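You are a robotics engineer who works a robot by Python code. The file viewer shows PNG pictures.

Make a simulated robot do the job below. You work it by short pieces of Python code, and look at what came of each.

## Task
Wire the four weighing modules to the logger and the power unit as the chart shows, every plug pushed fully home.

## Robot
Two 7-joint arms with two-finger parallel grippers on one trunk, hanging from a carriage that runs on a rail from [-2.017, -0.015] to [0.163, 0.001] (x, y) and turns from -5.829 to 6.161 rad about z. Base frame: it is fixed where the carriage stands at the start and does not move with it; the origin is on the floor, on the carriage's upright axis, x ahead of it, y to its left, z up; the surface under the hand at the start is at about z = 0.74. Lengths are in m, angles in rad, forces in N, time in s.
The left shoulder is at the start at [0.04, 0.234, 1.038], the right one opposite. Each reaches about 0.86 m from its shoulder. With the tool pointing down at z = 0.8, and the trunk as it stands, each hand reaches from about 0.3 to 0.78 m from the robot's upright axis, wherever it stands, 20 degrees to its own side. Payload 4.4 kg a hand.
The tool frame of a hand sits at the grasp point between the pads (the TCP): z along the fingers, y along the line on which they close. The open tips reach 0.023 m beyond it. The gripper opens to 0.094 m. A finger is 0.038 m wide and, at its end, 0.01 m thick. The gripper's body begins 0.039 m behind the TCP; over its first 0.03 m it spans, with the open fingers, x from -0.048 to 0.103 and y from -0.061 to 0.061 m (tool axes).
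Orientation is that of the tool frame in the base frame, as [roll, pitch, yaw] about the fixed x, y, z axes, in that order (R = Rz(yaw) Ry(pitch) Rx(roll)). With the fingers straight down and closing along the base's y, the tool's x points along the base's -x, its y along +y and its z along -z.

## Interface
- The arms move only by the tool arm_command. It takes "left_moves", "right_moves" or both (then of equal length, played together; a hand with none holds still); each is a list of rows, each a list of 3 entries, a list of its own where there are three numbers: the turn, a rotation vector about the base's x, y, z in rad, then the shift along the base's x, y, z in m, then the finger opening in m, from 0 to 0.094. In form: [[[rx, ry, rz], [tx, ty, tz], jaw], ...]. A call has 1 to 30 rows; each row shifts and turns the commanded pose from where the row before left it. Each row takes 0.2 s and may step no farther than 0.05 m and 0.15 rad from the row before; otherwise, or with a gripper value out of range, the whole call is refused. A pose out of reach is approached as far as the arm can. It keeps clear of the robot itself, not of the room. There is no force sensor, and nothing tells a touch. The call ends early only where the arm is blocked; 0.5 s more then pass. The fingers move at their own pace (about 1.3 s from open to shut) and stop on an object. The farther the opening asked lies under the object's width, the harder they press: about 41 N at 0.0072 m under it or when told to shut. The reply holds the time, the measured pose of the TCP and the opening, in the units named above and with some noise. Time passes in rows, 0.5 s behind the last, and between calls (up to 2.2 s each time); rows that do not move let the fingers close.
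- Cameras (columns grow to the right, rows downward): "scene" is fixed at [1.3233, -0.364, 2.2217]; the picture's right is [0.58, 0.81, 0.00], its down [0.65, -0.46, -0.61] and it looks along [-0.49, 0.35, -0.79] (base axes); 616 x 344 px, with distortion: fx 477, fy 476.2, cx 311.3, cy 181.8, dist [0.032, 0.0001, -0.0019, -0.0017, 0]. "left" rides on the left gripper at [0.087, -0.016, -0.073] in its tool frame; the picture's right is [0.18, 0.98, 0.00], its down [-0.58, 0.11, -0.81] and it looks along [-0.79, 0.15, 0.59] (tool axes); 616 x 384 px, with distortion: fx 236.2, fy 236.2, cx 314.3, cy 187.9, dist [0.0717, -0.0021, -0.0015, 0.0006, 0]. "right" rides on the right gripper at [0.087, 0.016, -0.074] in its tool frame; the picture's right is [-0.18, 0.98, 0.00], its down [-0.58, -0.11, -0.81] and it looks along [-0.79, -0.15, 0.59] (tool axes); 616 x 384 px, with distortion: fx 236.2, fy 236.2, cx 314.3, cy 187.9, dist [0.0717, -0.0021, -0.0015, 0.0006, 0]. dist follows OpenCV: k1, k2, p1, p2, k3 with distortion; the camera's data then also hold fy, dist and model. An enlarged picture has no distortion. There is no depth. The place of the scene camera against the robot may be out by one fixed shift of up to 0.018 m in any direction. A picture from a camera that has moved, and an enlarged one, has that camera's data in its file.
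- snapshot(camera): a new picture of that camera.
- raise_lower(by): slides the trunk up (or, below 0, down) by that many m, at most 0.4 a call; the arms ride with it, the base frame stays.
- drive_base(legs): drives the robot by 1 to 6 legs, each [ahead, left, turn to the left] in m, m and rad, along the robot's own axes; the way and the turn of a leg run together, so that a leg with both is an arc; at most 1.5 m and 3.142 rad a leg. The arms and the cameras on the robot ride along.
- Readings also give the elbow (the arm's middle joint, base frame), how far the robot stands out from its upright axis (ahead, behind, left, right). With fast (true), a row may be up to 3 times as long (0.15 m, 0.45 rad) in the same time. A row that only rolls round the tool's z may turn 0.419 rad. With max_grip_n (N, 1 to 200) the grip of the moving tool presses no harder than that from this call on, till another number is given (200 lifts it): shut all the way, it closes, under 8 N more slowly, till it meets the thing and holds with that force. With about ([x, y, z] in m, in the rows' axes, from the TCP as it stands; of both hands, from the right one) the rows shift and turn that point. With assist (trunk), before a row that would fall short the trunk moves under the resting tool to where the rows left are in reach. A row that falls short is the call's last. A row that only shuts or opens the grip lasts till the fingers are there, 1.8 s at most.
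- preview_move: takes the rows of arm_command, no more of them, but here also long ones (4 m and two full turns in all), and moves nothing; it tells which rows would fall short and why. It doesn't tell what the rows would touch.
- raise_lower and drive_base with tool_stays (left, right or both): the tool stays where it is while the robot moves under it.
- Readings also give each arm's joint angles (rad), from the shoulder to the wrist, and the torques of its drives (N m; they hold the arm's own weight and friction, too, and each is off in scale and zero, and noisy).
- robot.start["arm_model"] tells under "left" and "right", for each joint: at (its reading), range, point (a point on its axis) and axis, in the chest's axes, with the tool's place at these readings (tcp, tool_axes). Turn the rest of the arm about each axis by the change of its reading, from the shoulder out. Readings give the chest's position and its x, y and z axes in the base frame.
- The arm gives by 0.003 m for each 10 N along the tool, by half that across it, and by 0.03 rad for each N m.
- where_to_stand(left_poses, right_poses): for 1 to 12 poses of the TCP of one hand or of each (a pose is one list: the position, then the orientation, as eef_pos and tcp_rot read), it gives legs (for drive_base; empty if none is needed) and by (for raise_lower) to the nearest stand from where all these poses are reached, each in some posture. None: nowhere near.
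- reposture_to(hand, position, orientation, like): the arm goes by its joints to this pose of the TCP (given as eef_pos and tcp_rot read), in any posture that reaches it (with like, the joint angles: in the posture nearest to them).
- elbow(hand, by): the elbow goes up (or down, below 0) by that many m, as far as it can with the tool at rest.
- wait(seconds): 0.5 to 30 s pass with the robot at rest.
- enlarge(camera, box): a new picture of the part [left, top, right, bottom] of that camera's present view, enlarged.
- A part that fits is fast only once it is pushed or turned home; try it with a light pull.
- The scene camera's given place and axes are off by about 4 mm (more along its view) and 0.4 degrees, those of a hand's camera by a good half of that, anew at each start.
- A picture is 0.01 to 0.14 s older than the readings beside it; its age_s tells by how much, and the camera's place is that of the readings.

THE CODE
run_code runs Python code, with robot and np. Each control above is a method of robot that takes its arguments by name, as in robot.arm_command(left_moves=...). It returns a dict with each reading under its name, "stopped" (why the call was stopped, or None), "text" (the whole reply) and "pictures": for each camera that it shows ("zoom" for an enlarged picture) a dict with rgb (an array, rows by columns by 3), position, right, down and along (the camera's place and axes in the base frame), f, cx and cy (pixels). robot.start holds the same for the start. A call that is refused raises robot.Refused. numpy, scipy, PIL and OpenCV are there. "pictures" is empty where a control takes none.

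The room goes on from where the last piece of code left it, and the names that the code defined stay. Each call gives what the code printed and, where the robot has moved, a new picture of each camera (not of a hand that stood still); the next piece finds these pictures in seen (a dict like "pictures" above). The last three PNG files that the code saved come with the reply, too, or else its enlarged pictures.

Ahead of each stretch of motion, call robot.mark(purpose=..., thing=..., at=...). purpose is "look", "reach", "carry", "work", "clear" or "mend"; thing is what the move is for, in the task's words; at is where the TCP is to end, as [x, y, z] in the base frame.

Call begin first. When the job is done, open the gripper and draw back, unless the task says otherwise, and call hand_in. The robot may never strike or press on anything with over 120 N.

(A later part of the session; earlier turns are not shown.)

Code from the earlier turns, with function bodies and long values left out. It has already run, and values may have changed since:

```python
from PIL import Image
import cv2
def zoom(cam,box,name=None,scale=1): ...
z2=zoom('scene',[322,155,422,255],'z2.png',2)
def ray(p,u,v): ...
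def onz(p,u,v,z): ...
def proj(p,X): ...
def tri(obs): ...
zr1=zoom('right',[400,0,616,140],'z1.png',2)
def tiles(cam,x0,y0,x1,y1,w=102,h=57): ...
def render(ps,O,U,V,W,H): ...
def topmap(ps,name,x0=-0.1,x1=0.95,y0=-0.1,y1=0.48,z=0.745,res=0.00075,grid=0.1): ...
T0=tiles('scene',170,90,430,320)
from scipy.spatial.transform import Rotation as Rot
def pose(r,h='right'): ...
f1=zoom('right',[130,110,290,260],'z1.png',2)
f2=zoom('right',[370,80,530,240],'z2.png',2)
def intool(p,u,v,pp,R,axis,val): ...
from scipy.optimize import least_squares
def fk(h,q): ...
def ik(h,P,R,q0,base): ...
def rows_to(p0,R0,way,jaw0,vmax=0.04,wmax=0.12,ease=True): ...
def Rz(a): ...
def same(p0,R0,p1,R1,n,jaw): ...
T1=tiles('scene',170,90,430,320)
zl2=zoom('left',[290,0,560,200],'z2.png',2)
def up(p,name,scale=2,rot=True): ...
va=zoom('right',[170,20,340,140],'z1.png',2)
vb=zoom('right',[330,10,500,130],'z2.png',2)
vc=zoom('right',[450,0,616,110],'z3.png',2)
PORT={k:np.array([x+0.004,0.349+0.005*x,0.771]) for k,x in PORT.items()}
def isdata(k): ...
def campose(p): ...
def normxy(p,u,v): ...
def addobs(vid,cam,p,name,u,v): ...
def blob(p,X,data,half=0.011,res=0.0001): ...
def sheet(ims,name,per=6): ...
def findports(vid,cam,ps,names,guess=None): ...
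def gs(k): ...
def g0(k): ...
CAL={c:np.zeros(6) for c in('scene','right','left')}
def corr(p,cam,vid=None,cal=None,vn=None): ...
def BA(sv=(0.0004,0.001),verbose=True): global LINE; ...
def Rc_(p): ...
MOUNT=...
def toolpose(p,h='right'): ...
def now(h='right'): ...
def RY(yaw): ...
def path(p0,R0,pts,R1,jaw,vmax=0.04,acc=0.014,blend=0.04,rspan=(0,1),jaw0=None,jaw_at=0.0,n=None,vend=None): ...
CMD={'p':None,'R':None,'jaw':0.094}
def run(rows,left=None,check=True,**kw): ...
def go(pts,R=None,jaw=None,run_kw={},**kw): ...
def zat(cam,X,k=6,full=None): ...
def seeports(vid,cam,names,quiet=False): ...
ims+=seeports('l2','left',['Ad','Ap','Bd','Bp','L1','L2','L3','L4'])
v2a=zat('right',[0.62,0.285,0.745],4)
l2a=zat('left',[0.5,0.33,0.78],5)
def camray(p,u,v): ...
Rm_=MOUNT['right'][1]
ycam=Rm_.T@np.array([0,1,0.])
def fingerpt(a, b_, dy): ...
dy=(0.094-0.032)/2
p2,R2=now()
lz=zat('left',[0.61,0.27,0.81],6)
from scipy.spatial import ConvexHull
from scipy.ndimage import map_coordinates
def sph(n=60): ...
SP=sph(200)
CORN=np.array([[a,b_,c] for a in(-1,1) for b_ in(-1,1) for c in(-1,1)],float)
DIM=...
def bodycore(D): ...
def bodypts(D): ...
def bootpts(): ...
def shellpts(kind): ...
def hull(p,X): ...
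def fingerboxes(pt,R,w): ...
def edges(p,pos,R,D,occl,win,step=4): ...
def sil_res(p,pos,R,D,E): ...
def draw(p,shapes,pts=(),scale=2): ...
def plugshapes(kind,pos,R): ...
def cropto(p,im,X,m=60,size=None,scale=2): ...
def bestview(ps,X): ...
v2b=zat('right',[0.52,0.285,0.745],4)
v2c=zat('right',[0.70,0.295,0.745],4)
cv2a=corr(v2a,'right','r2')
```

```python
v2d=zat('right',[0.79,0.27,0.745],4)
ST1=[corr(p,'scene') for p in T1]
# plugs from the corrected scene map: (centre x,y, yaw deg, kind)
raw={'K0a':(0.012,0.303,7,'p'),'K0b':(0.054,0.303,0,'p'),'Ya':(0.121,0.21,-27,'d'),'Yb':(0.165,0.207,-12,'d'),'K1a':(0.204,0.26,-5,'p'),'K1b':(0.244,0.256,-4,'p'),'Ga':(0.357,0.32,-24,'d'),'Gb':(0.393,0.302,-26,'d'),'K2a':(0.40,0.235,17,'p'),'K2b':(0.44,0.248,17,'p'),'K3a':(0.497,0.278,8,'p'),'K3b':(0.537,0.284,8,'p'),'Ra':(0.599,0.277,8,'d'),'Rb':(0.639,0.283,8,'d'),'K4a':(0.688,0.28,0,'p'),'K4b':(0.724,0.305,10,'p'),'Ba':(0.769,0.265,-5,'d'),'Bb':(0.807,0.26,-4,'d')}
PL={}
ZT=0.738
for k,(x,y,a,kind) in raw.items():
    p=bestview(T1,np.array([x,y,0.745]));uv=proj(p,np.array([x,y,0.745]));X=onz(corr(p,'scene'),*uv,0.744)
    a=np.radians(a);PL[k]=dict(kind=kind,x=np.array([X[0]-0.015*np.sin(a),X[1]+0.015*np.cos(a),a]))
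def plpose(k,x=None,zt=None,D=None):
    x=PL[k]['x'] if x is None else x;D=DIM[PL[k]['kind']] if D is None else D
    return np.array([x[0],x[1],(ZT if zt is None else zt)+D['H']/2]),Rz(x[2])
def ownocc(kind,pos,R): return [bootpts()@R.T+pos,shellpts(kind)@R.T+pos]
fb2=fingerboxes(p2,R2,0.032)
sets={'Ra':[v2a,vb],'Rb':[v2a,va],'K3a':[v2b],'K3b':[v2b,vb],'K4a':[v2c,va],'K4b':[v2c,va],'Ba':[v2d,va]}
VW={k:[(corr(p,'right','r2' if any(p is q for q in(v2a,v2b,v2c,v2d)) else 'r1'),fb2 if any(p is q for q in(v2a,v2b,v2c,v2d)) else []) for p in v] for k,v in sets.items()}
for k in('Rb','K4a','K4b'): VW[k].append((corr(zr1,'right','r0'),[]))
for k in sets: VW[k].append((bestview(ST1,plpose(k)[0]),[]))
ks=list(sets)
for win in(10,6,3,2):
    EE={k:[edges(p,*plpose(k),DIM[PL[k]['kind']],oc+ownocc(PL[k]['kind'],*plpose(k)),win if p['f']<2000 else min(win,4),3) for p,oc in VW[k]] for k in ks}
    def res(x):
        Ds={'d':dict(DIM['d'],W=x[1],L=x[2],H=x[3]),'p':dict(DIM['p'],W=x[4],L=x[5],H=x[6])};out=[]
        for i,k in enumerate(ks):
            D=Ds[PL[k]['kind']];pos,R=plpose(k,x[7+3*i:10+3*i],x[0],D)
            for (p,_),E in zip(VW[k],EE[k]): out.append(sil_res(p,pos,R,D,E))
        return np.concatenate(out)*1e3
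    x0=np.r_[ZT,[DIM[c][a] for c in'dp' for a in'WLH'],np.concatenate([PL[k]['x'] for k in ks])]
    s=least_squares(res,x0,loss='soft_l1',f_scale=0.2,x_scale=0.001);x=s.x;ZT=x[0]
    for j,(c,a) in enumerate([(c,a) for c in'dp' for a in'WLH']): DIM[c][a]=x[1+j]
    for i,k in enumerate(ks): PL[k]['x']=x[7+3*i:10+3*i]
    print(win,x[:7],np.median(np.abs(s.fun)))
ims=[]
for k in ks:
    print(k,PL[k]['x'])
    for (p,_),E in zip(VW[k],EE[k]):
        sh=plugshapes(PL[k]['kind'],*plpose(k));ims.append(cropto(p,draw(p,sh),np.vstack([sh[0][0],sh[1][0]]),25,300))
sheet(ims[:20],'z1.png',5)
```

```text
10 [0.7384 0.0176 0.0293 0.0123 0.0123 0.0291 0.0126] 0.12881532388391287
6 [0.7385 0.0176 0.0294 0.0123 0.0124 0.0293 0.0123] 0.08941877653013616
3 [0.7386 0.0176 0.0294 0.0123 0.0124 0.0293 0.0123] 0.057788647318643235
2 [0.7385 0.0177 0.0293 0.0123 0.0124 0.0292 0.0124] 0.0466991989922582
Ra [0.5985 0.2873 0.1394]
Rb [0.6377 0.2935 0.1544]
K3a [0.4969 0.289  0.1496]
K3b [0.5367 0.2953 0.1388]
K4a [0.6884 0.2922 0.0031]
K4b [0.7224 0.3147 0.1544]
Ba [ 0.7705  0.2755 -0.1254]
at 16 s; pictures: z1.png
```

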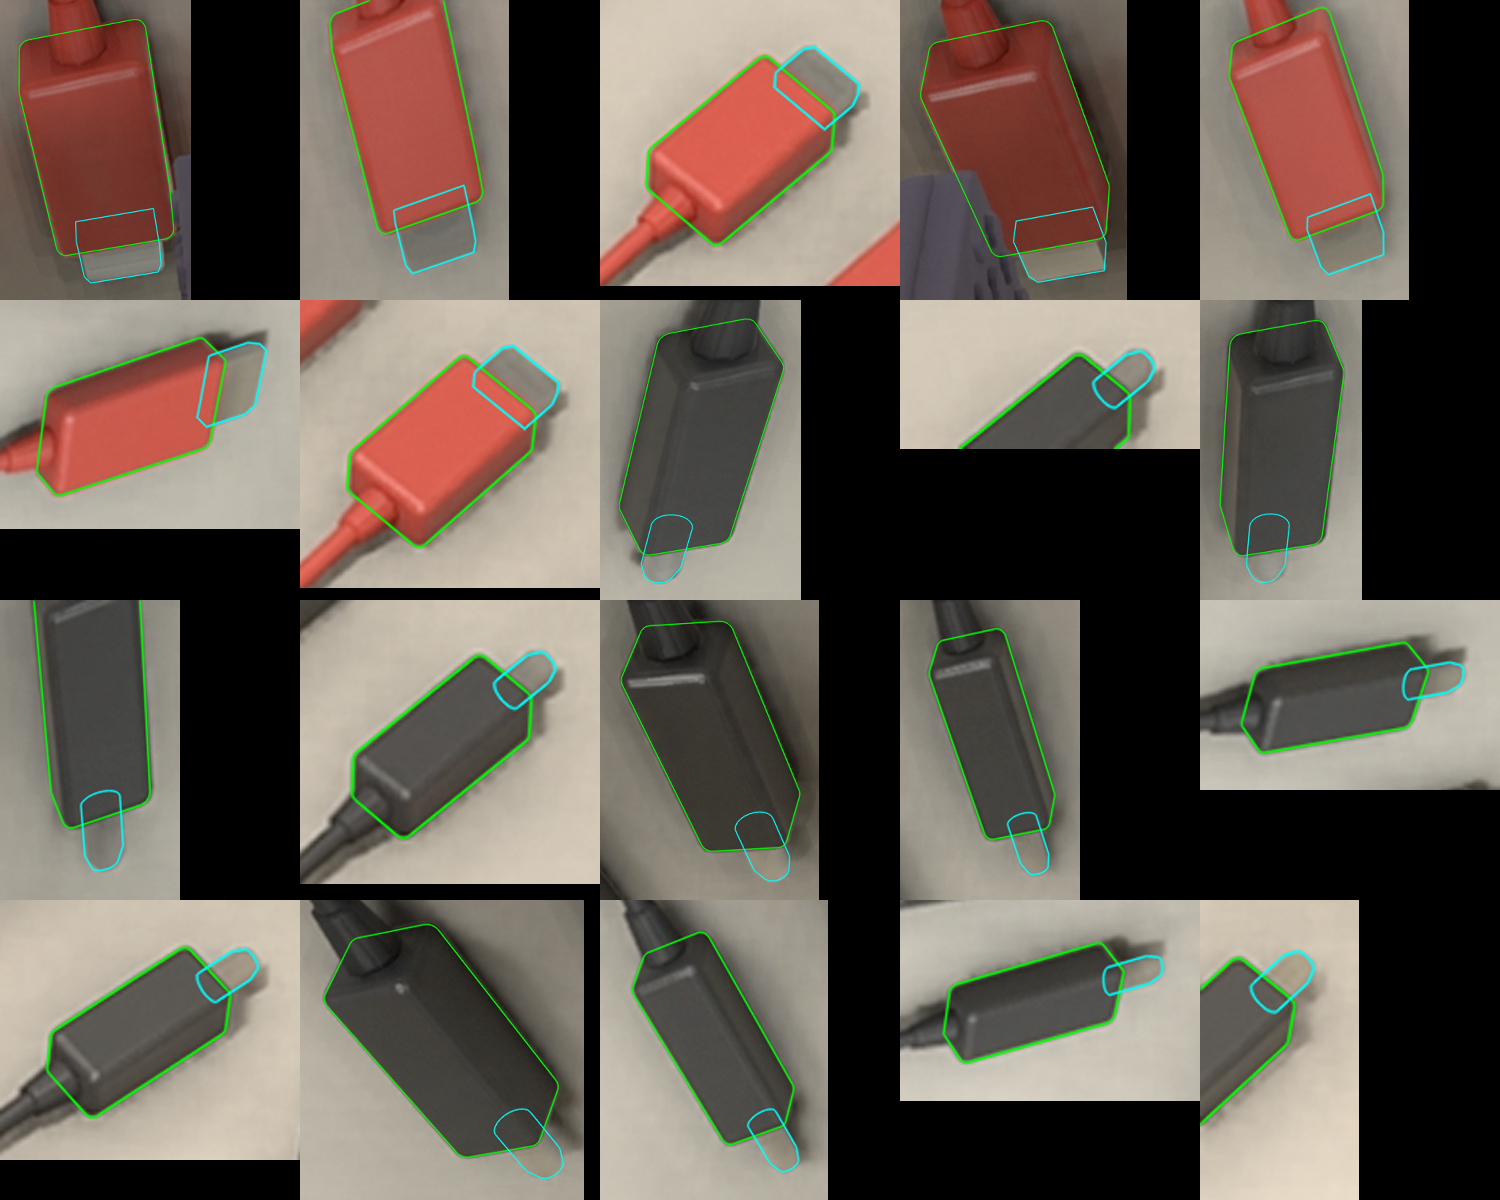

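```python
clz=corr(lz,'left','l2');cz2=corr(z2,'scene');czr=corr(zr1,'right','r0');czl=corr(zl2,'left')
print('C pan centre',tri([(clz,951/2,530/2),(cz2,670/2,333/2)]),'D pan',tri([(clz,911/2,589/2),(cz2,816/2,478/2),(czr,829/2,640/2)]))
a=np.linspace(0,2*np.pi,60)
def circ(c,r): return c+r*np.stack([np.cos(a),np.sin(a),0*a],1)
def box(lo,hi): return np.array([[x,y,z] for x in(lo[0],hi[0]) for y in(lo[1],hi[1]) for z in(lo[2],hi[2])])
cC=tri([(clz,951/2,530/2),(cz2,670/2,333/2)])[0]
sh=[(circ(cC,0.038),(0,255,0)),(circ(cC+[0.11,0.001,0],0.038),(0,255,0))]
print('power top corner',tri([(clz,860/2,452/2),(cz2,527/2,305/2)]),'logger',tri([(clz,943/2,258/2),(cz2,297/2,60/2)]))
sh2=[(np.array([[x,y,z] for x in(-.048,-0.026) for y in(-.015,.015) for z in(-0.039,-0.075)])@R2.T+p2,(255,0,0))]+[(b_,(255,0,255)) for b_ in fb2]
Image.fromarray(draw(clz,sh+sh2)).save('z1.png');Image.fromarray(draw(cz2,sh)).save('z2.png')
```

```text
C pan centre (array([0.6765, 0.394 , 0.8286]), [np.float64(2.7253997093425636e-05), np.float64(2.725399709330862e-05)]) D pan (array([0.7833, 0.3955, 0.8275]), [np.float64(0.0019102879215601694), np.float64(0.0014948968175024836), np.float64(0.002219288028780502)])
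power top corner (array([0.6154, 0.3521, 0.8198]), [np.float64(0.001375230507753795), np.float64(0.0013752305077539117)]) logger (array([0.4137, 0.3525, 0.8192]), [np.float64(0.0006523946609585369), np.float64(0.0006523946609586122)])
at 16 s; pictures: z1.png, z2.png
```

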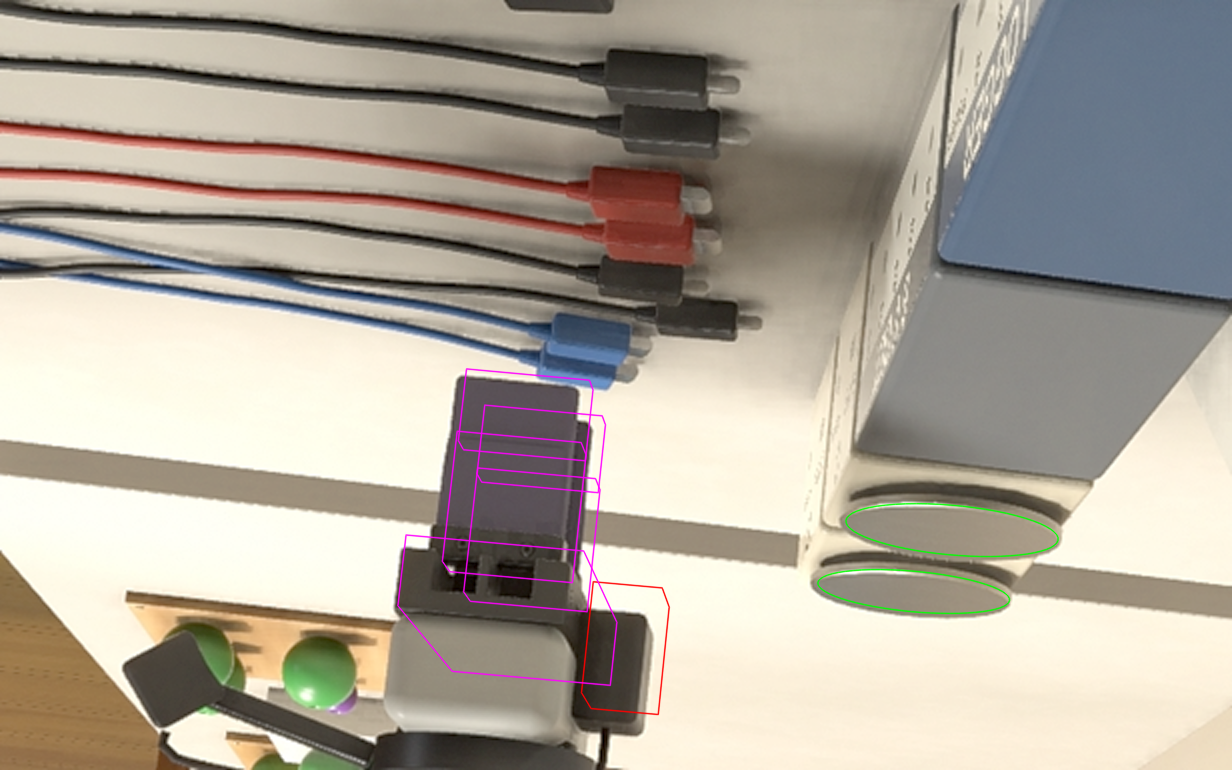

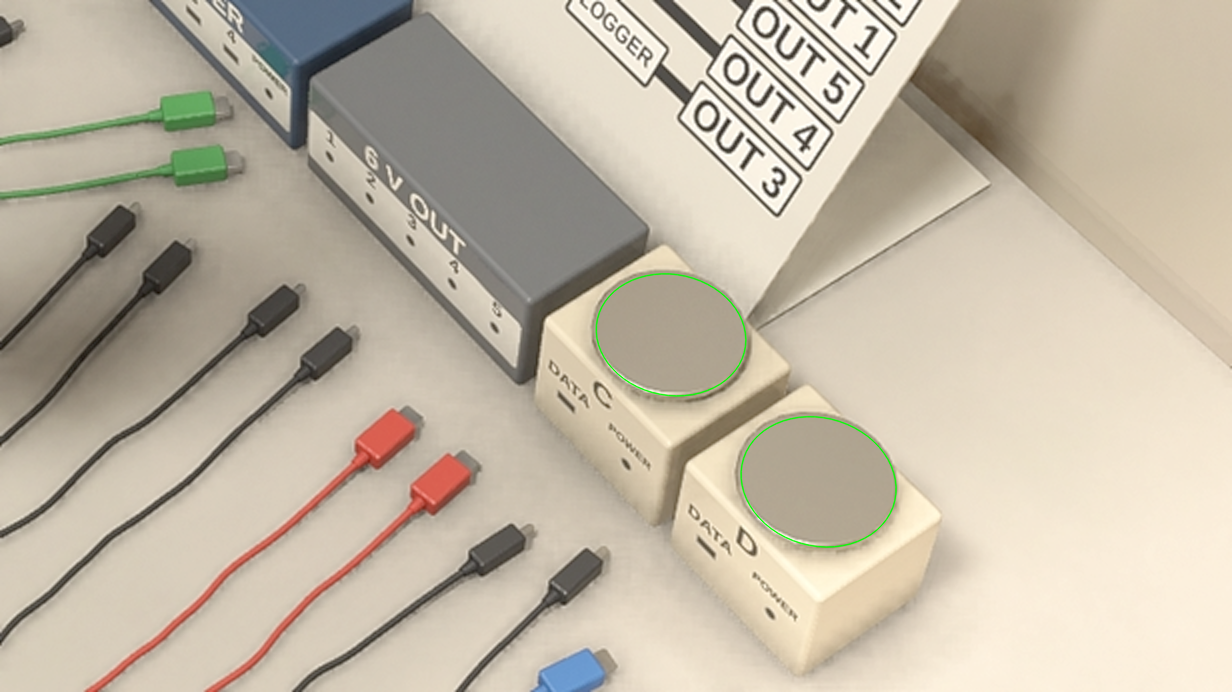

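```python
GZ=0.0252
def grasppose(k,back=0.024):
    x=PL[k]['x'];return np.array([x[0]+back*np.sin(x[2]),x[1]-back*np.cos(x[2]),ZT+GZ]),RY(x[2])
def grip(jaw): return run([[[0,0,0],[0,0,0],jaw]],check=False)
g,Rg=grasppose('Ra')
robot.mark(purpose='reach',thing='red lead, left plug',at=g.tolist())
r=go([g+[0,0,0.025],g],Rg,0.032,vmax=0.02,acc=0.01,vend=0.005,rspan=(0,0.7),blend=0.02)
r=grip(0.0)
pg,Rg_=now()
h1=zat('right',plpose('Ra')[0]-[0,0.01,0],4)
Image.fromarray(draw(corr(h1,'right'),plugshapes('d',*plpose('Ra')))).save('z1.png')
l3=zat('left',plpose('Ra')[0],6);up(l3,'z2.png')
```

```text
t 18.2 stopped None cmd [0.6018 0.2635 0.7637] cam-cmd mm [-1.8 -0.1  0.4] rot mrad [-0.2  2.  -1.9] eef-cam [2.5 0.9 0.5] w 0.0317
t 19.0 stopped None cmd [0.6018 0.2635 0.7637] cam-cmd mm [-1.8 -0.1  0.3] rot mrad [-0.3  2.1 -1.8] eef-cam [2.5 1.  0.6] w 0.0168
at 19 s; pictures: scene, right, z1.png, z2.png
```

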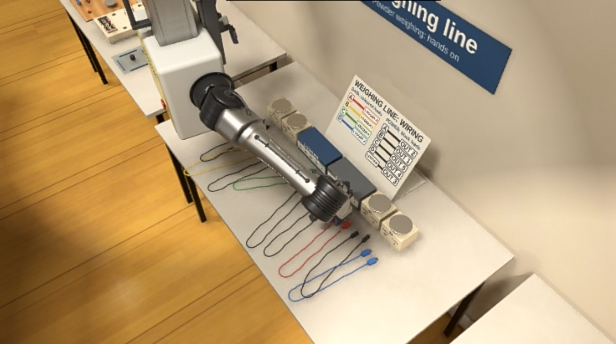

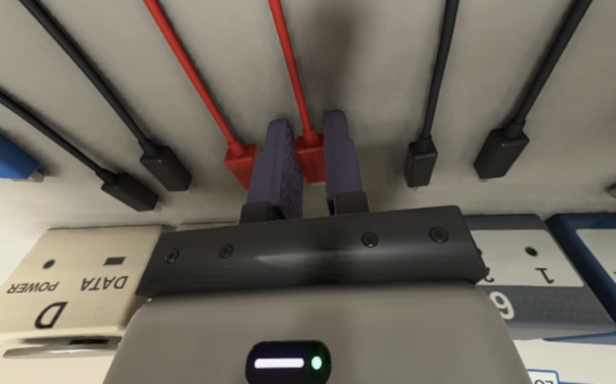

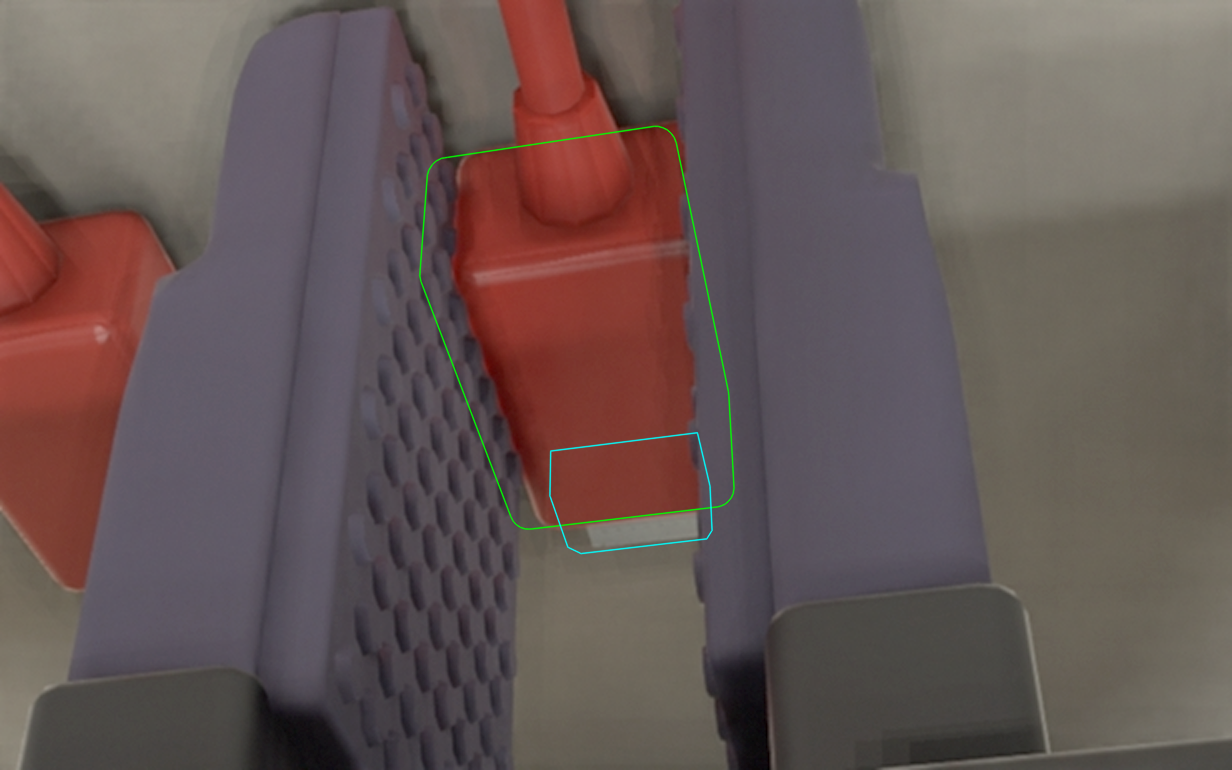

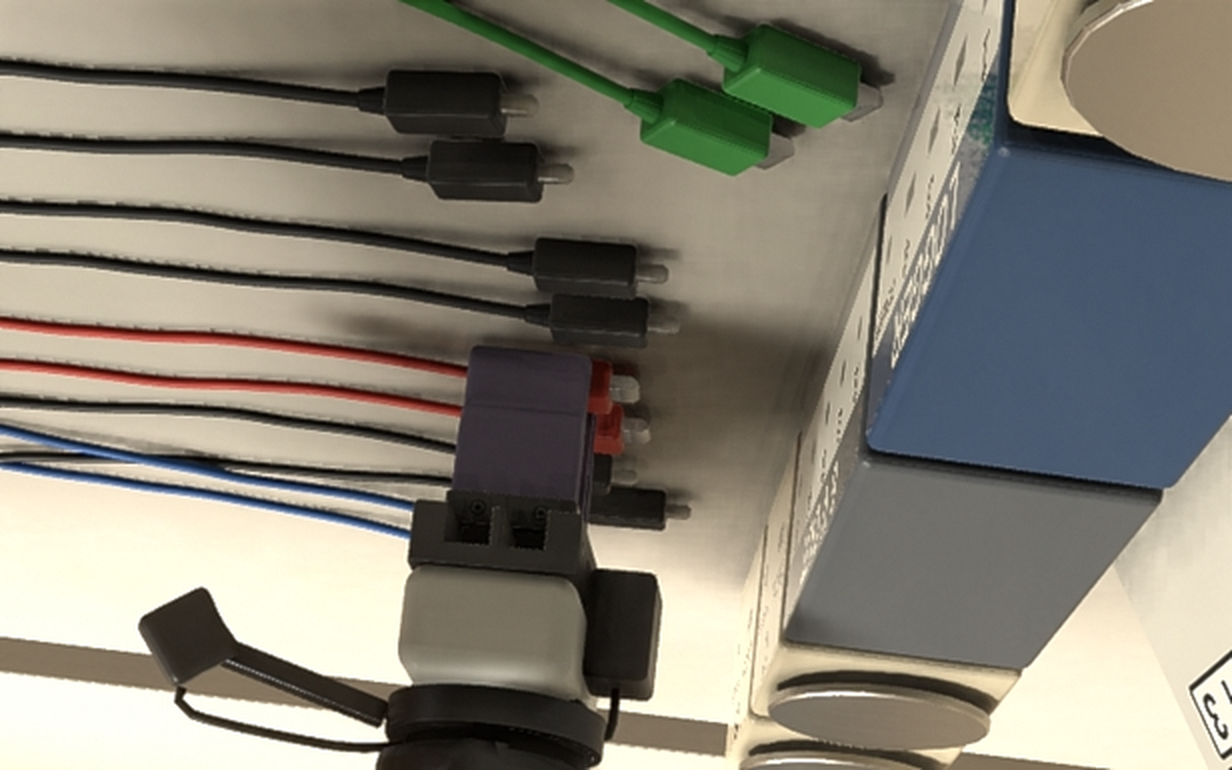

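```python
seeports('r3','right',['Dp','Dd','O1'],quiet=True)
def inhand(k):
    p,R=now();pos,Rp=plpose(k);t=R.T@(pos-p);t[1]=0
    return t
HELD=inhand('Ra');print(HELD)
T=np.array([0.283,0.272,ZT+GZ])
robot.mark(purpose='carry',thing='red lead, left plug: to the free gap, as loose plugs still block its port',at=T.tolist())
c=CMD['p'].copy()
r=go([c+[0,-0.005,0.07],(0.47,0.17,0.88),(0.29,0.11,0.85),(0.283,0.20,0.81),T+[0,0,0.03]],RY(0.0),vmax=0.035,blend=0.07)
r['right_elbow'],r['right_joint angles']
```

```text
[-0.0238  0.      0.0194]
t 23.2 stopped None cmd [0.283  0.272  0.7937] cam-cmd mm [ 0.8  2.5 -0.8] rot mrad [-5.2  3.1  4.6] eef-cam [0.  2.1 2.2] w 0.0168
at 23 s; pictures: scene, right, 121_zoom.png, 122_zoom.png, 123_zoom.png
```

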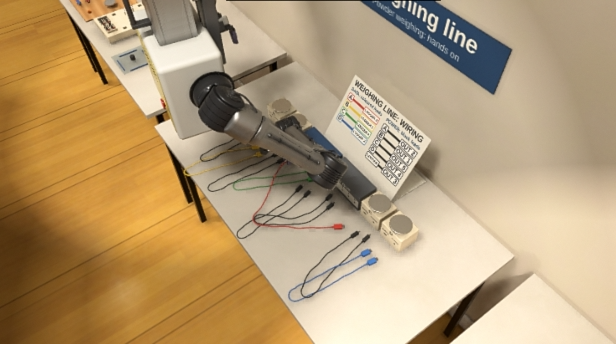

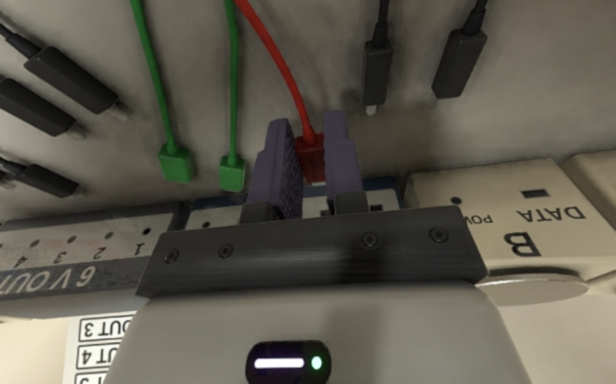

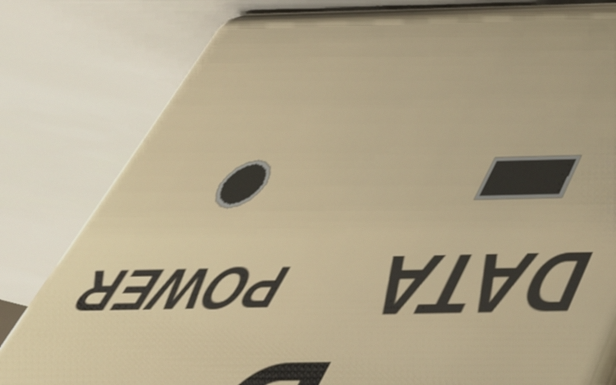

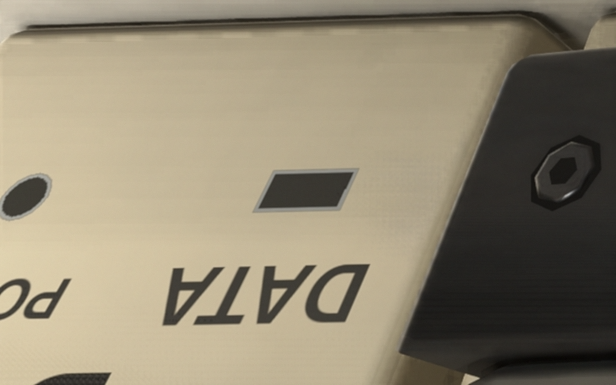

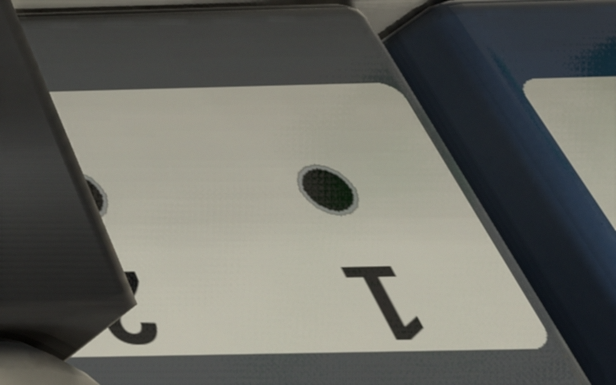

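```python
ims=seeports('r4','right',['Bd','Bp','L1','O1','O2','O3','O4','O5'])
BA(sv=(0.0002,0.0004))
def scenemap(name='top.png',**kw):
    global ST
    ST=[corr(p,'scene') for p in tiles('scene',170,90,430,320)]
    return topmap(ST,name,z=ZT+0.004,**kw)
scenemap()
up(zat('left',[0.3,0.30,0.77],4),'z2.png')
up(zat('right',PORT['L2']-[0,0.03,0],3),'z3.png')
```

```text
Bd [1.2 0.  0.1] 13.5 x 5.8
Bp [0.8 0.  0. ] 6.7 x 6.7
O1 [-0.2  0.  -0.4] 6.7 x 6.8
O2 [-0.4  0.  -0.5] 6.8 x 6.9
O3 [-0.5  0.  -0.5] 6.8 x 6.8
O4 [-0.6  0.  -0.6] 6.8 x 6.9
cost 31.1 line [0.3467 0.0066 0.7715] sd [0.0007 0.0012 0.0023]
{'scene': array([-3.7,  1.8,  8.1, -0.3,  1.6,  7. ]), 'right': array([ 1.5, -2.4, -5.5, -5. ,  0.4,  3.7]), 'left': array([-0.6,  1. ,  5. , -0.9,  1.5, -0.4])}
sd right [0.5 1.9 1.4 1.3 1.  0.7]
l2 [-0.01  0.01  0.02 -0.01  0.01 -0.  ] maxres mm 0.17
r0 [-0.01 -0.01  0.01 -0.   -0.02 -0.04] maxres mm 0.04
r1 [ 0.74  0.25 -0.03 -0.26  0.37  0.48] maxres mm 0.10
r2 [ 0.04 -1.01  0.01  0.42  0.2  -0.  ] maxres mm 0.05
r3 [-0.83  0.04  0.12 -0.02 -0.59 -0.02] maxres mm 0.05
r4 [-0.    0.11 -0.12 -0.15 -0.03 -0.35] maxres mm 0.03
at 23 s; pictures: top.png, z2.png, z3.png
```

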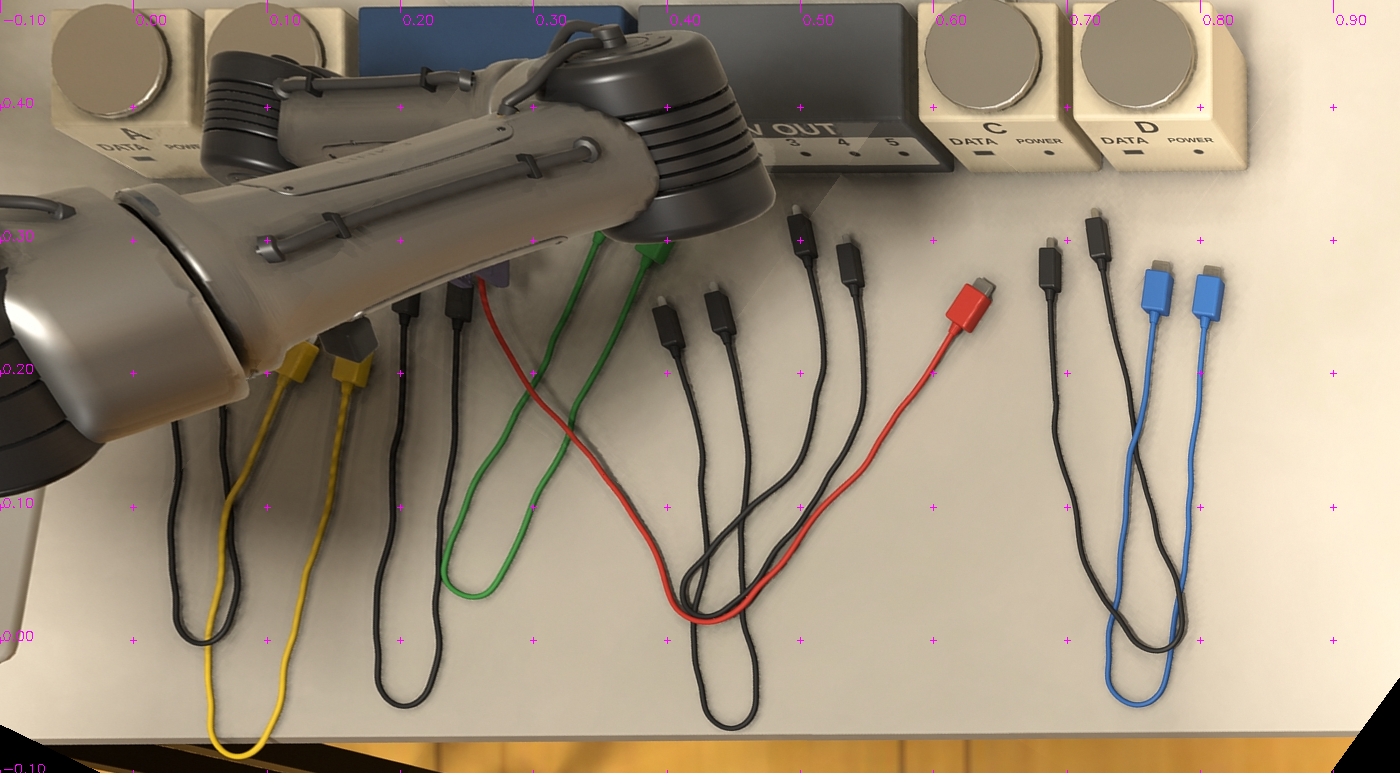

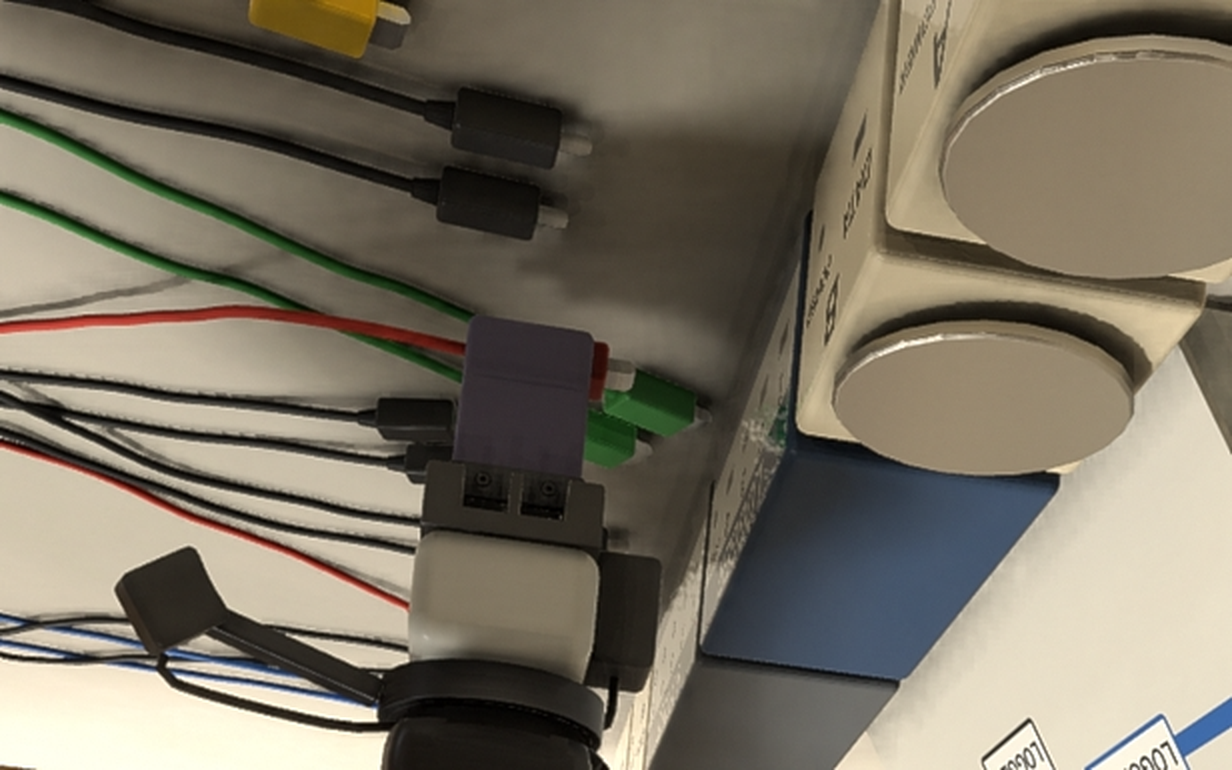

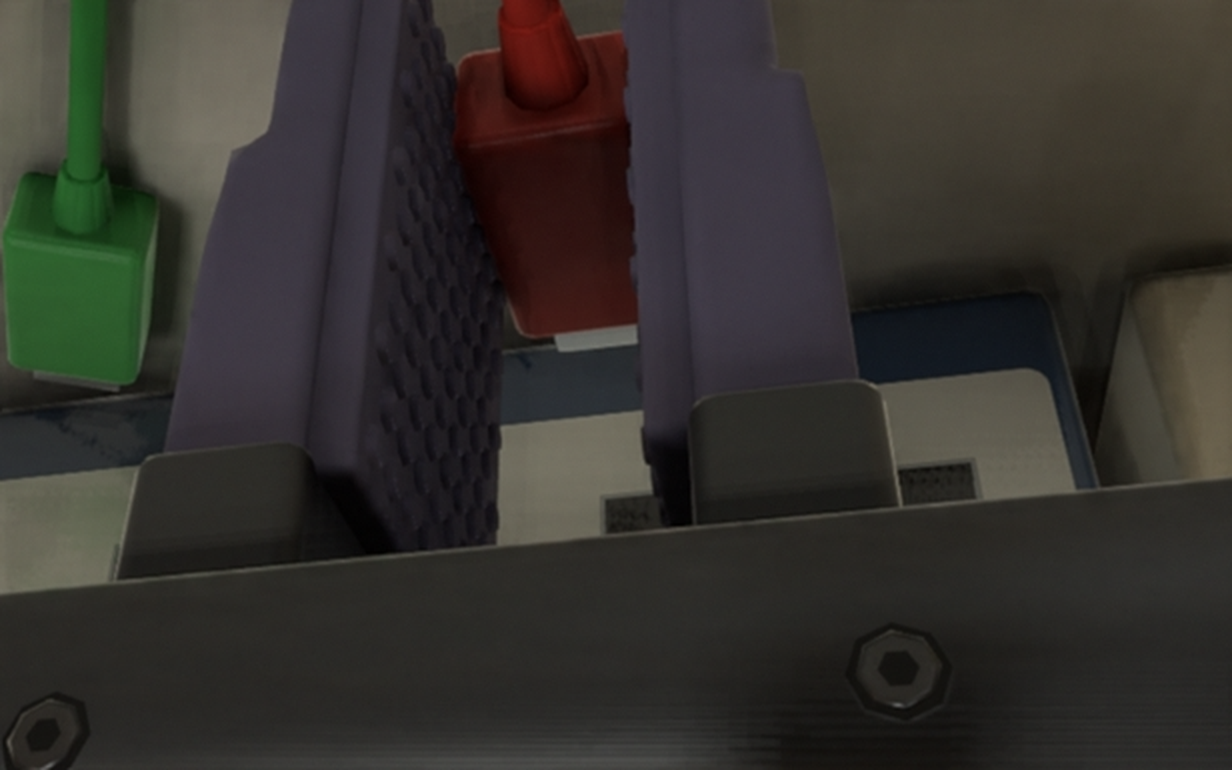

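```python
def mosaic(cam='right',rows=3):
    out=[]
    for j in range(rows):
        for i in range(4):
            x0=int(round(i*(616-176)/3));y0=j*92
            out.append(zoom(cam,[x0,y0,x0+176,y0+110]))
    return out
def facey(x): return LINE[0]+LINE[1]*x
FRES=0.0002;FX0=-0.01;FZ1=0.822;FW=4300;FH=420
def facemap(ps,occ=()):
    O=np.array([FX0,facey(FX0),FZ1]);U=np.array([1,LINE[1],0])*FRES;V=np.array([0,0,-FRES])
    jj,ii=np.meshgrid(np.arange(FW),np.arange(FH));P=O+jj.reshape(-1,1)*U+ii.reshape(-1,1)*V
    out=np.zeros((FH,FW),np.float32);best=np.zeros((FH,FW),np.float32)
    for p in ps:
        uv=proj(p,P).reshape(FH,FW,2).astype(np.float32);h,w=p['rgb'].shape[:2]
        mg=np.minimum(np.minimum(uv[...,0],w-1-uv[...,0]),np.minimum(uv[...,1],h-1-uv[...,1]))*(((P-p['position'])@p['along']).reshape(FH,FW)>0.02)
        m=np.zeros((h,w),np.uint8)
        for o in occ: cv2.fillConvexPoly(m,np.round(np.clip(hull(p,o),-20000,20000)).astype(np.int32),1)
        mg=mg*(cv2.remap(cv2.dilate(m,np.ones((7,7),np.uint8)),uv[...,0],uv[...,1],cv2.INTER_NEAREST)==0)
        sel=(mg>2)&(mg>best)
        if not sel.any(): continue
        g=cv2.remap(p['rgb'].astype(np.float32).mean(2),uv[...,0],uv[...,1],cv2.INTER_LINEAR)
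        out[sel]=g[sel];best[sel]=mg[sel]
    return out,best>0
def fpos(j,i):
    x=FX0+j*FRES;return np.array([x,facey(x),FZ1-i*FRES])
def fpix(X): return (X[0]-FX0)/FRES,(FZ1-X[2])/FRES
def handocc(pt,R,w):
    o=fingerboxes(pt,R,w)[:4]
    o.append(np.array([[x,y,z] for x in(-.027,.027) for y in(-.051,.051) for z in(-0.038,-0.07)])@R.T+pt)
    for sg in(-1,1): o.append(np.array([[x,sg*(w/2+y),z] for x in(-.021,.021) for y in(0.002,.016) for z in(-0.024,-0.04)])@R.T+pt)
    return o
def showface(f,name,marks=()):
    im=cv2.cvtColor((255*(np.clip(f,0,255)/255)**0.7).astype(np.uint8),cv2.COLOR_GRAY2RGB)
    for X,col in marks: j,i=fpix(X);cv2.circle(im,(int(j),int(i)),5,col,2)
    im=np.vstack([im[:,:2150],im[:,2150:]]);Image.fromarray(cv2.resize(im,None,fx=0.7,fy=0.7,interpolation=cv2.INTER_AREA)).save(name)
M4=mosaic();p4,R4=now()
f4,ok4=facemap([corr(p,'right','r4') for p in M4],handocc(p4,R4,0.017));showface(f4,'z1.png')
f1_,ok1=facemap([corr(p,'right','r1') for p in (va,vb,vc)],handocc(*toolpose(va),0.094));showface(f1_,'z2.png')
fs,oks=facemap([corr(p,'scene') for p in T0]);showface(fs,'z3.png')
```

```text
at 23 s; pictures: z1.png, z2.png, z3.png
```

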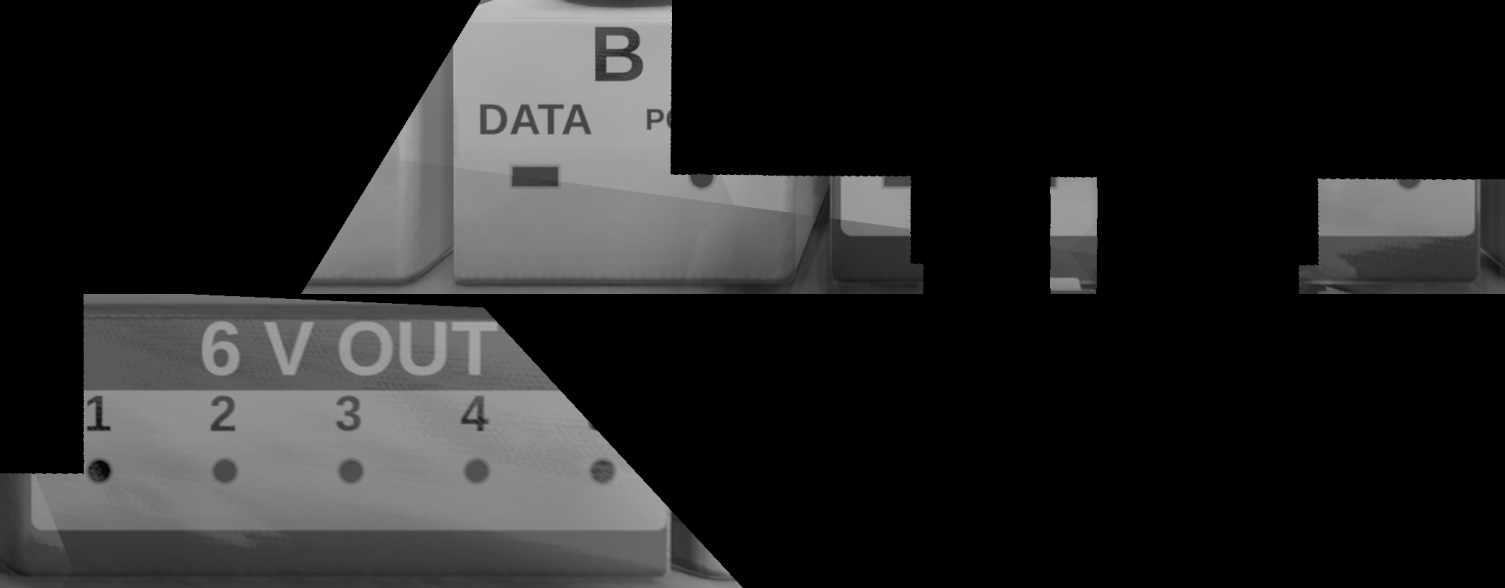

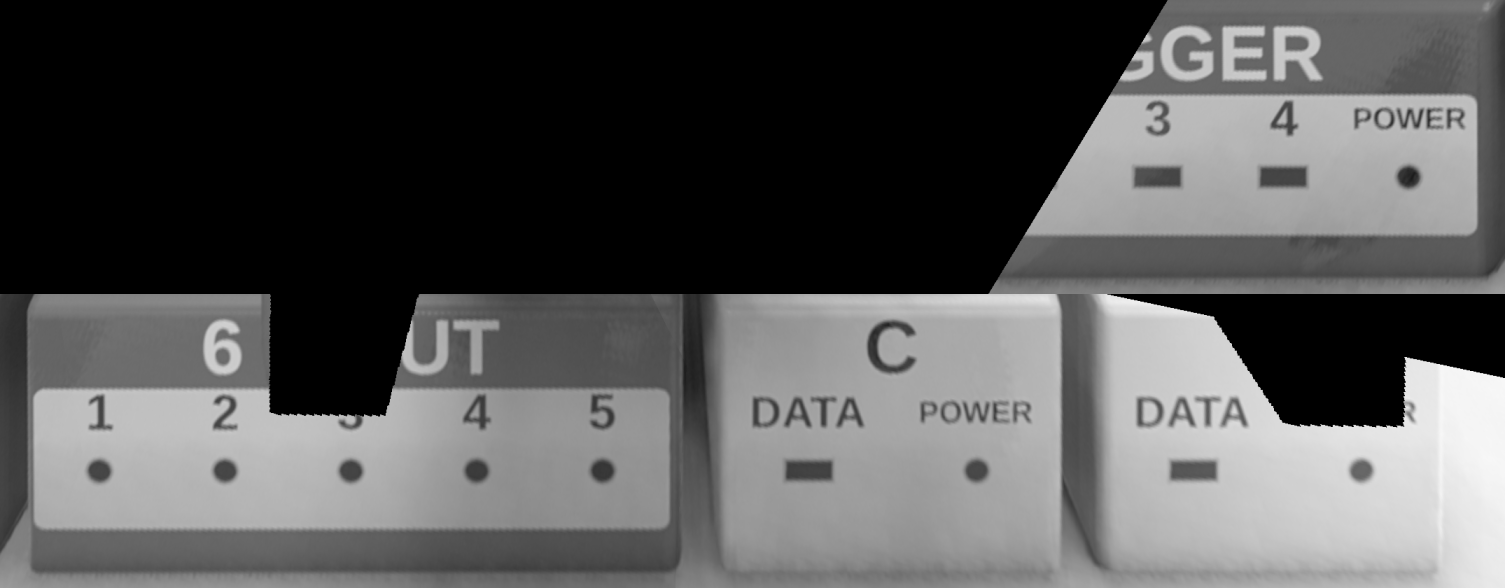

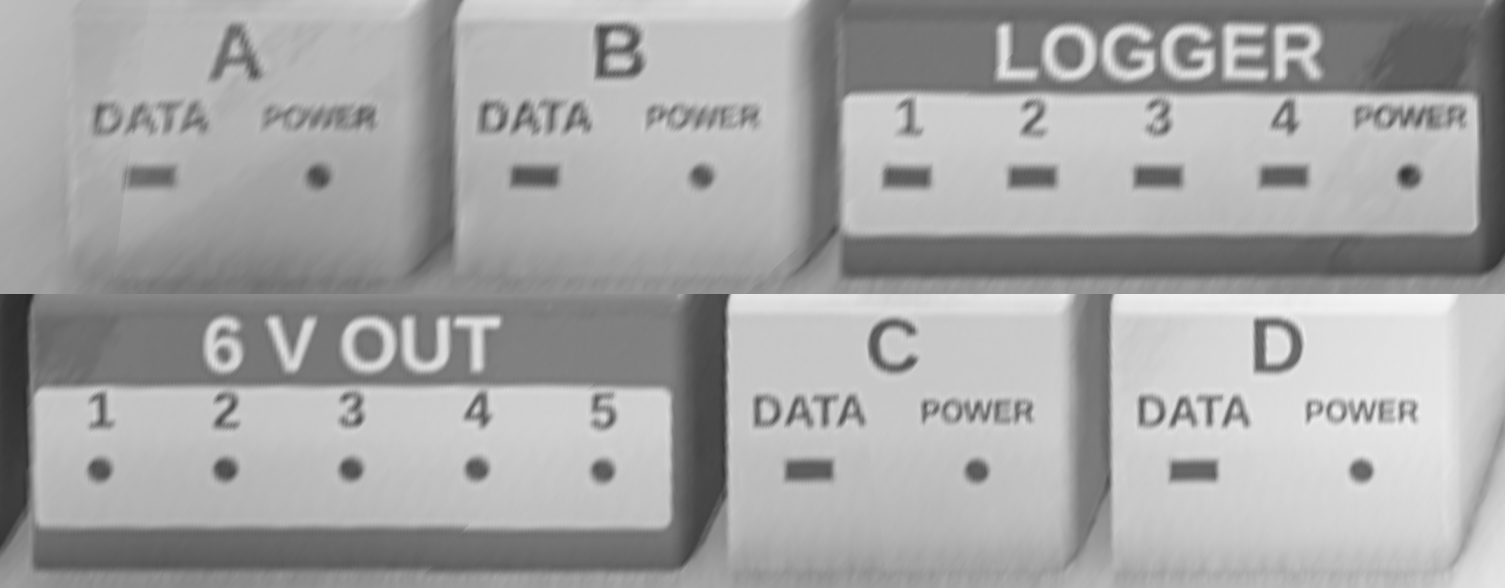

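```python
BA(sv=(0.0006,0.0007))
tips=[fingerpt(camray(pa,ua/2,va_/2),camray(v2a,ub/2,vb_/2),sg*dy)[0] for (pa,ua,va_),(ub,vb_),sg in [((f1,635,100),(372,388),1),((f2,425,88),(900,300),-1)]]
c=CAL['right'];print([MOUNT['right'][0]+Rm_@(c[:3]+Rot.from_rotvec(c[3:]).apply(X)) for X in tips])
CT0=[corr(p,'scene') for p in T0]
fs,oks=facemap(CT0)
LM=[]  # (name, j,i, halfw, halfh, is_port)
def addlm(n,X,hw,hh,port): j,i=fpix(X);LM.append((n,int(round(j)),int(round(i)),int(hw/FRES),int(hh/FRES),port))
for k,X in PORT.items():
    addlm(k,X,0.0095 if isdata(k) else 0.006,0.0055,True)
    if k[1] in 'd': 
        for d in(-0.009,0.009): addlm(k+'t',X+[d,0,0.0165],0.009,0.0065,False)
    elif k[1]=='p':
        for d in(-0.008,0.008): addlm(k+'t',X+[d,0,0.0165],0.008,0.0055,False)
    else: addlm(k+'t',X+[0,0,0.016],0.006,0.0062,False)
for u in 'ABCD': addlm(u,(PORT[u+'d']+PORT[u+'p'])/2+[0,0,0.035],0.009,0.009,False)
for k0 in('L3','O3'):
    for d in(-0.036,-0.018,0,0.018,0.036): addlm(k0+'T',PORT[k0]+[d,0,0.035],0.008,0.009,False)
DYL=0.0004
def lmpos(l,dyl=None):
    X=fpos(l[1],l[2]);d=X-CT0[0]['position'];return X+(0 if l[5] else (DYL if dyl is None else dyl))*d/d[1]
def match(ps,cam,occ,vn,srch=18):
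    cps=[corr(p,cam,vn=vn) for p in ps];f,ok=facemap(cps,occ);fb=cv2.GaussianBlur(f,(0,0),2.0);out=[]
    for l in LM:
        n,j,i,hw,hh,port=l
        if i-hh-srch<0 or j-hw-srch<0: continue
        t=fs[i-hh:i+hh+1,j-hw:j+hw+1];s_=fb[i-hh-srch:i+hh+srch+1,j-hw-srch:j+hw+srch+1]
        if ok[i-hh:i+hh+1,j-hw:j+hw+1].mean()<0.9: continue
        m=cv2.matchTemplate(s_,t,cv2.TM_CCOEFF_NORMED);a,b_=np.unravel_index(np.argmax(m),m.shape)
        if m[a,b_]<0.86 or not(0<a<2*srch and 0<b_<2*srch): continue
        ii,jj=i+a-srch,j+b_-srch
        if not ok[ii-hh-2:ii+hh+3,jj-hw-2:jj+hw+3].all(): continue
        da=0.5*(m[a-1,b_]-m[a+1,b_])/(m[a-1,b_]-2*m[a,b_]+m[a+1,b_]);db=0.5*(m[a,b_-1]-m[a,b_+1])/(m[a,b_-1]-2*m[a,b_]+m[a,b_+1])
        X=fpos(jj+db,ii+da);cc=(X-cps[0]['position'])@Rc_(cps[0]);out.append((l,cc[:2]/cc[2],m[a,b_]))
    return out
def pnp(p,cam,ms,dyl=None,sig=(0.0012,0.0008)):
    X=np.array([lmpos(m[0],dyl) for m in ms]);xy=np.array([m[1] for m in ms])
    def res(v):
        q=corr(p,cam,vn=v);cc=(X-q['position'])@Rc_(q)
        return np.r_[((cc[:,:2]/cc[:,2:]-xy)*cc[:,2:]**2/np.linalg.norm(cc,axis=1)[:,None]).ravel()/0.00012,v/np.array([sig[0]]*3+[sig[1]]*3)]
    s=least_squares(res,np.zeros(6),x_scale=0.001,loss='soft_l1');return s.x,s.cost,np.sqrt(np.mean(s.fun[:-6]**2))*0.12
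m4=match(M4,'right',handocc(p4,R4,0.017),np.zeros(6));m1=match([va,vb,vc],'right',handocc(*toolpose(va),0.094),np.zeros(6))
print([(m[0][0],round(float(m[2]),2)) for m in m4]);print(len(m1))
for dyl in(0,0.0002,0.0004,0.0006,0.0008,0.001):
    a_=pnp(M4[0],'right',m4,dyl);b_=pnp(va,'right',m1,dyl);print(dyl,np.round(a_[0]*1e3,2),round(a_[1],1),round(a_[2],3),np.round(b_[0]*1e3,2),round(b_[1],1),round(b_[2],3))
```

```text
cost 12.5 line [0.3472 0.0067 0.7713] sd [0.0012 0.002  0.0023]
{'scene': array([-1.6,  3.7,  8.2,  0.8,  0.6,  6.9]), 'right': array([ 1.6, -2. , -5.1, -3.7,  0.8,  3.5]), 'left': array([-0.2,  0.9,  4.2, -0.7,  1.8, -0.1])}
sd right [0.7 1.8 1.5 2.1 1.6 1.2]
l2 [-0.02  0.08  0.14 -0.02  0.05 -0.  ] maxres mm 0.15
r0 [ 0.03  0.03 -0.09 -0.06  0.1   0.  ] maxres mm 0.04
r1 [ 0.86  0.54  0.06 -0.21 -0.04  0.57] maxres mm 0.06
r2 [-0.04 -0.98  0.06  0.28  0.22  0.17] maxres mm 0.03
r3 [-1.04  0.02  0.16 -0.01 -0.37 -0.07] maxres mm 0.01
r4 [ 0.24  0.05 -0.36 -0.1   0.09 -0.58] maxres mm 0.02
[array([ 0.0199, -0.0472,  0.0227]), array([0.0192, 0.0484, 0.0236])]
[('Bd', 0.97), ('Bdt', 0.93), ('Bdt', 0.93), ('O2', 0.99), ('O2t', 0.97), ('O3', 0.99), ('O3t', 0.95), ('O4', 0.99), ('O4t', 0.95), ('B', 0.97), ('O3T', 0.98), ('O3T', 0.98), ('O3T', 0.98), ('O3T', 0.97)]
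31
0 [-0.22  0.57 -1.07 -0.25 -0.26 -1.19] 25.0 0.248 [ 0.56  0.96 -0.19  0.25 -0.15  0.81] 25.3 0.131
0.0002 [ 0.07  0.36 -0.76 -0.28 -0.24 -1.2 ] 8.8 0.108 [ 0.72  0.76  0.01  0.09 -0.13  0.85] 13.0 0.083
0.0004 [ 0.36  0.22 -0.52 -0.01 -0.42 -1.36] 6.1 0.077 [ 0.94  0.6   0.14 -0.03 -0.33  0.77] 10.7 0.075
0.0006 [ 0.66  0.01 -0.24  0.03 -0.46 -1.5 ] 20.9 0.205 [ 1.19  0.43  0.29 -0.19 -0.54  0.64] 20.3 0.112
0.0008 [ 0.95 -0.22  0.07  0.04 -0.42 -1.55] 38.3 0.359 [ 1.35  0.23  0.55 -0.34 -0.41  0.59] 36.0 0.175
0.001 [ 1.25 -0.46  0.37  0.05 -0.39 -1.57] 56.2 0.517 [ 1.54  0.04  0.82 -0.46 -0.32  0.53] 54.4 0.247
at 23 s; pictures: none, as the robot has not moved
```

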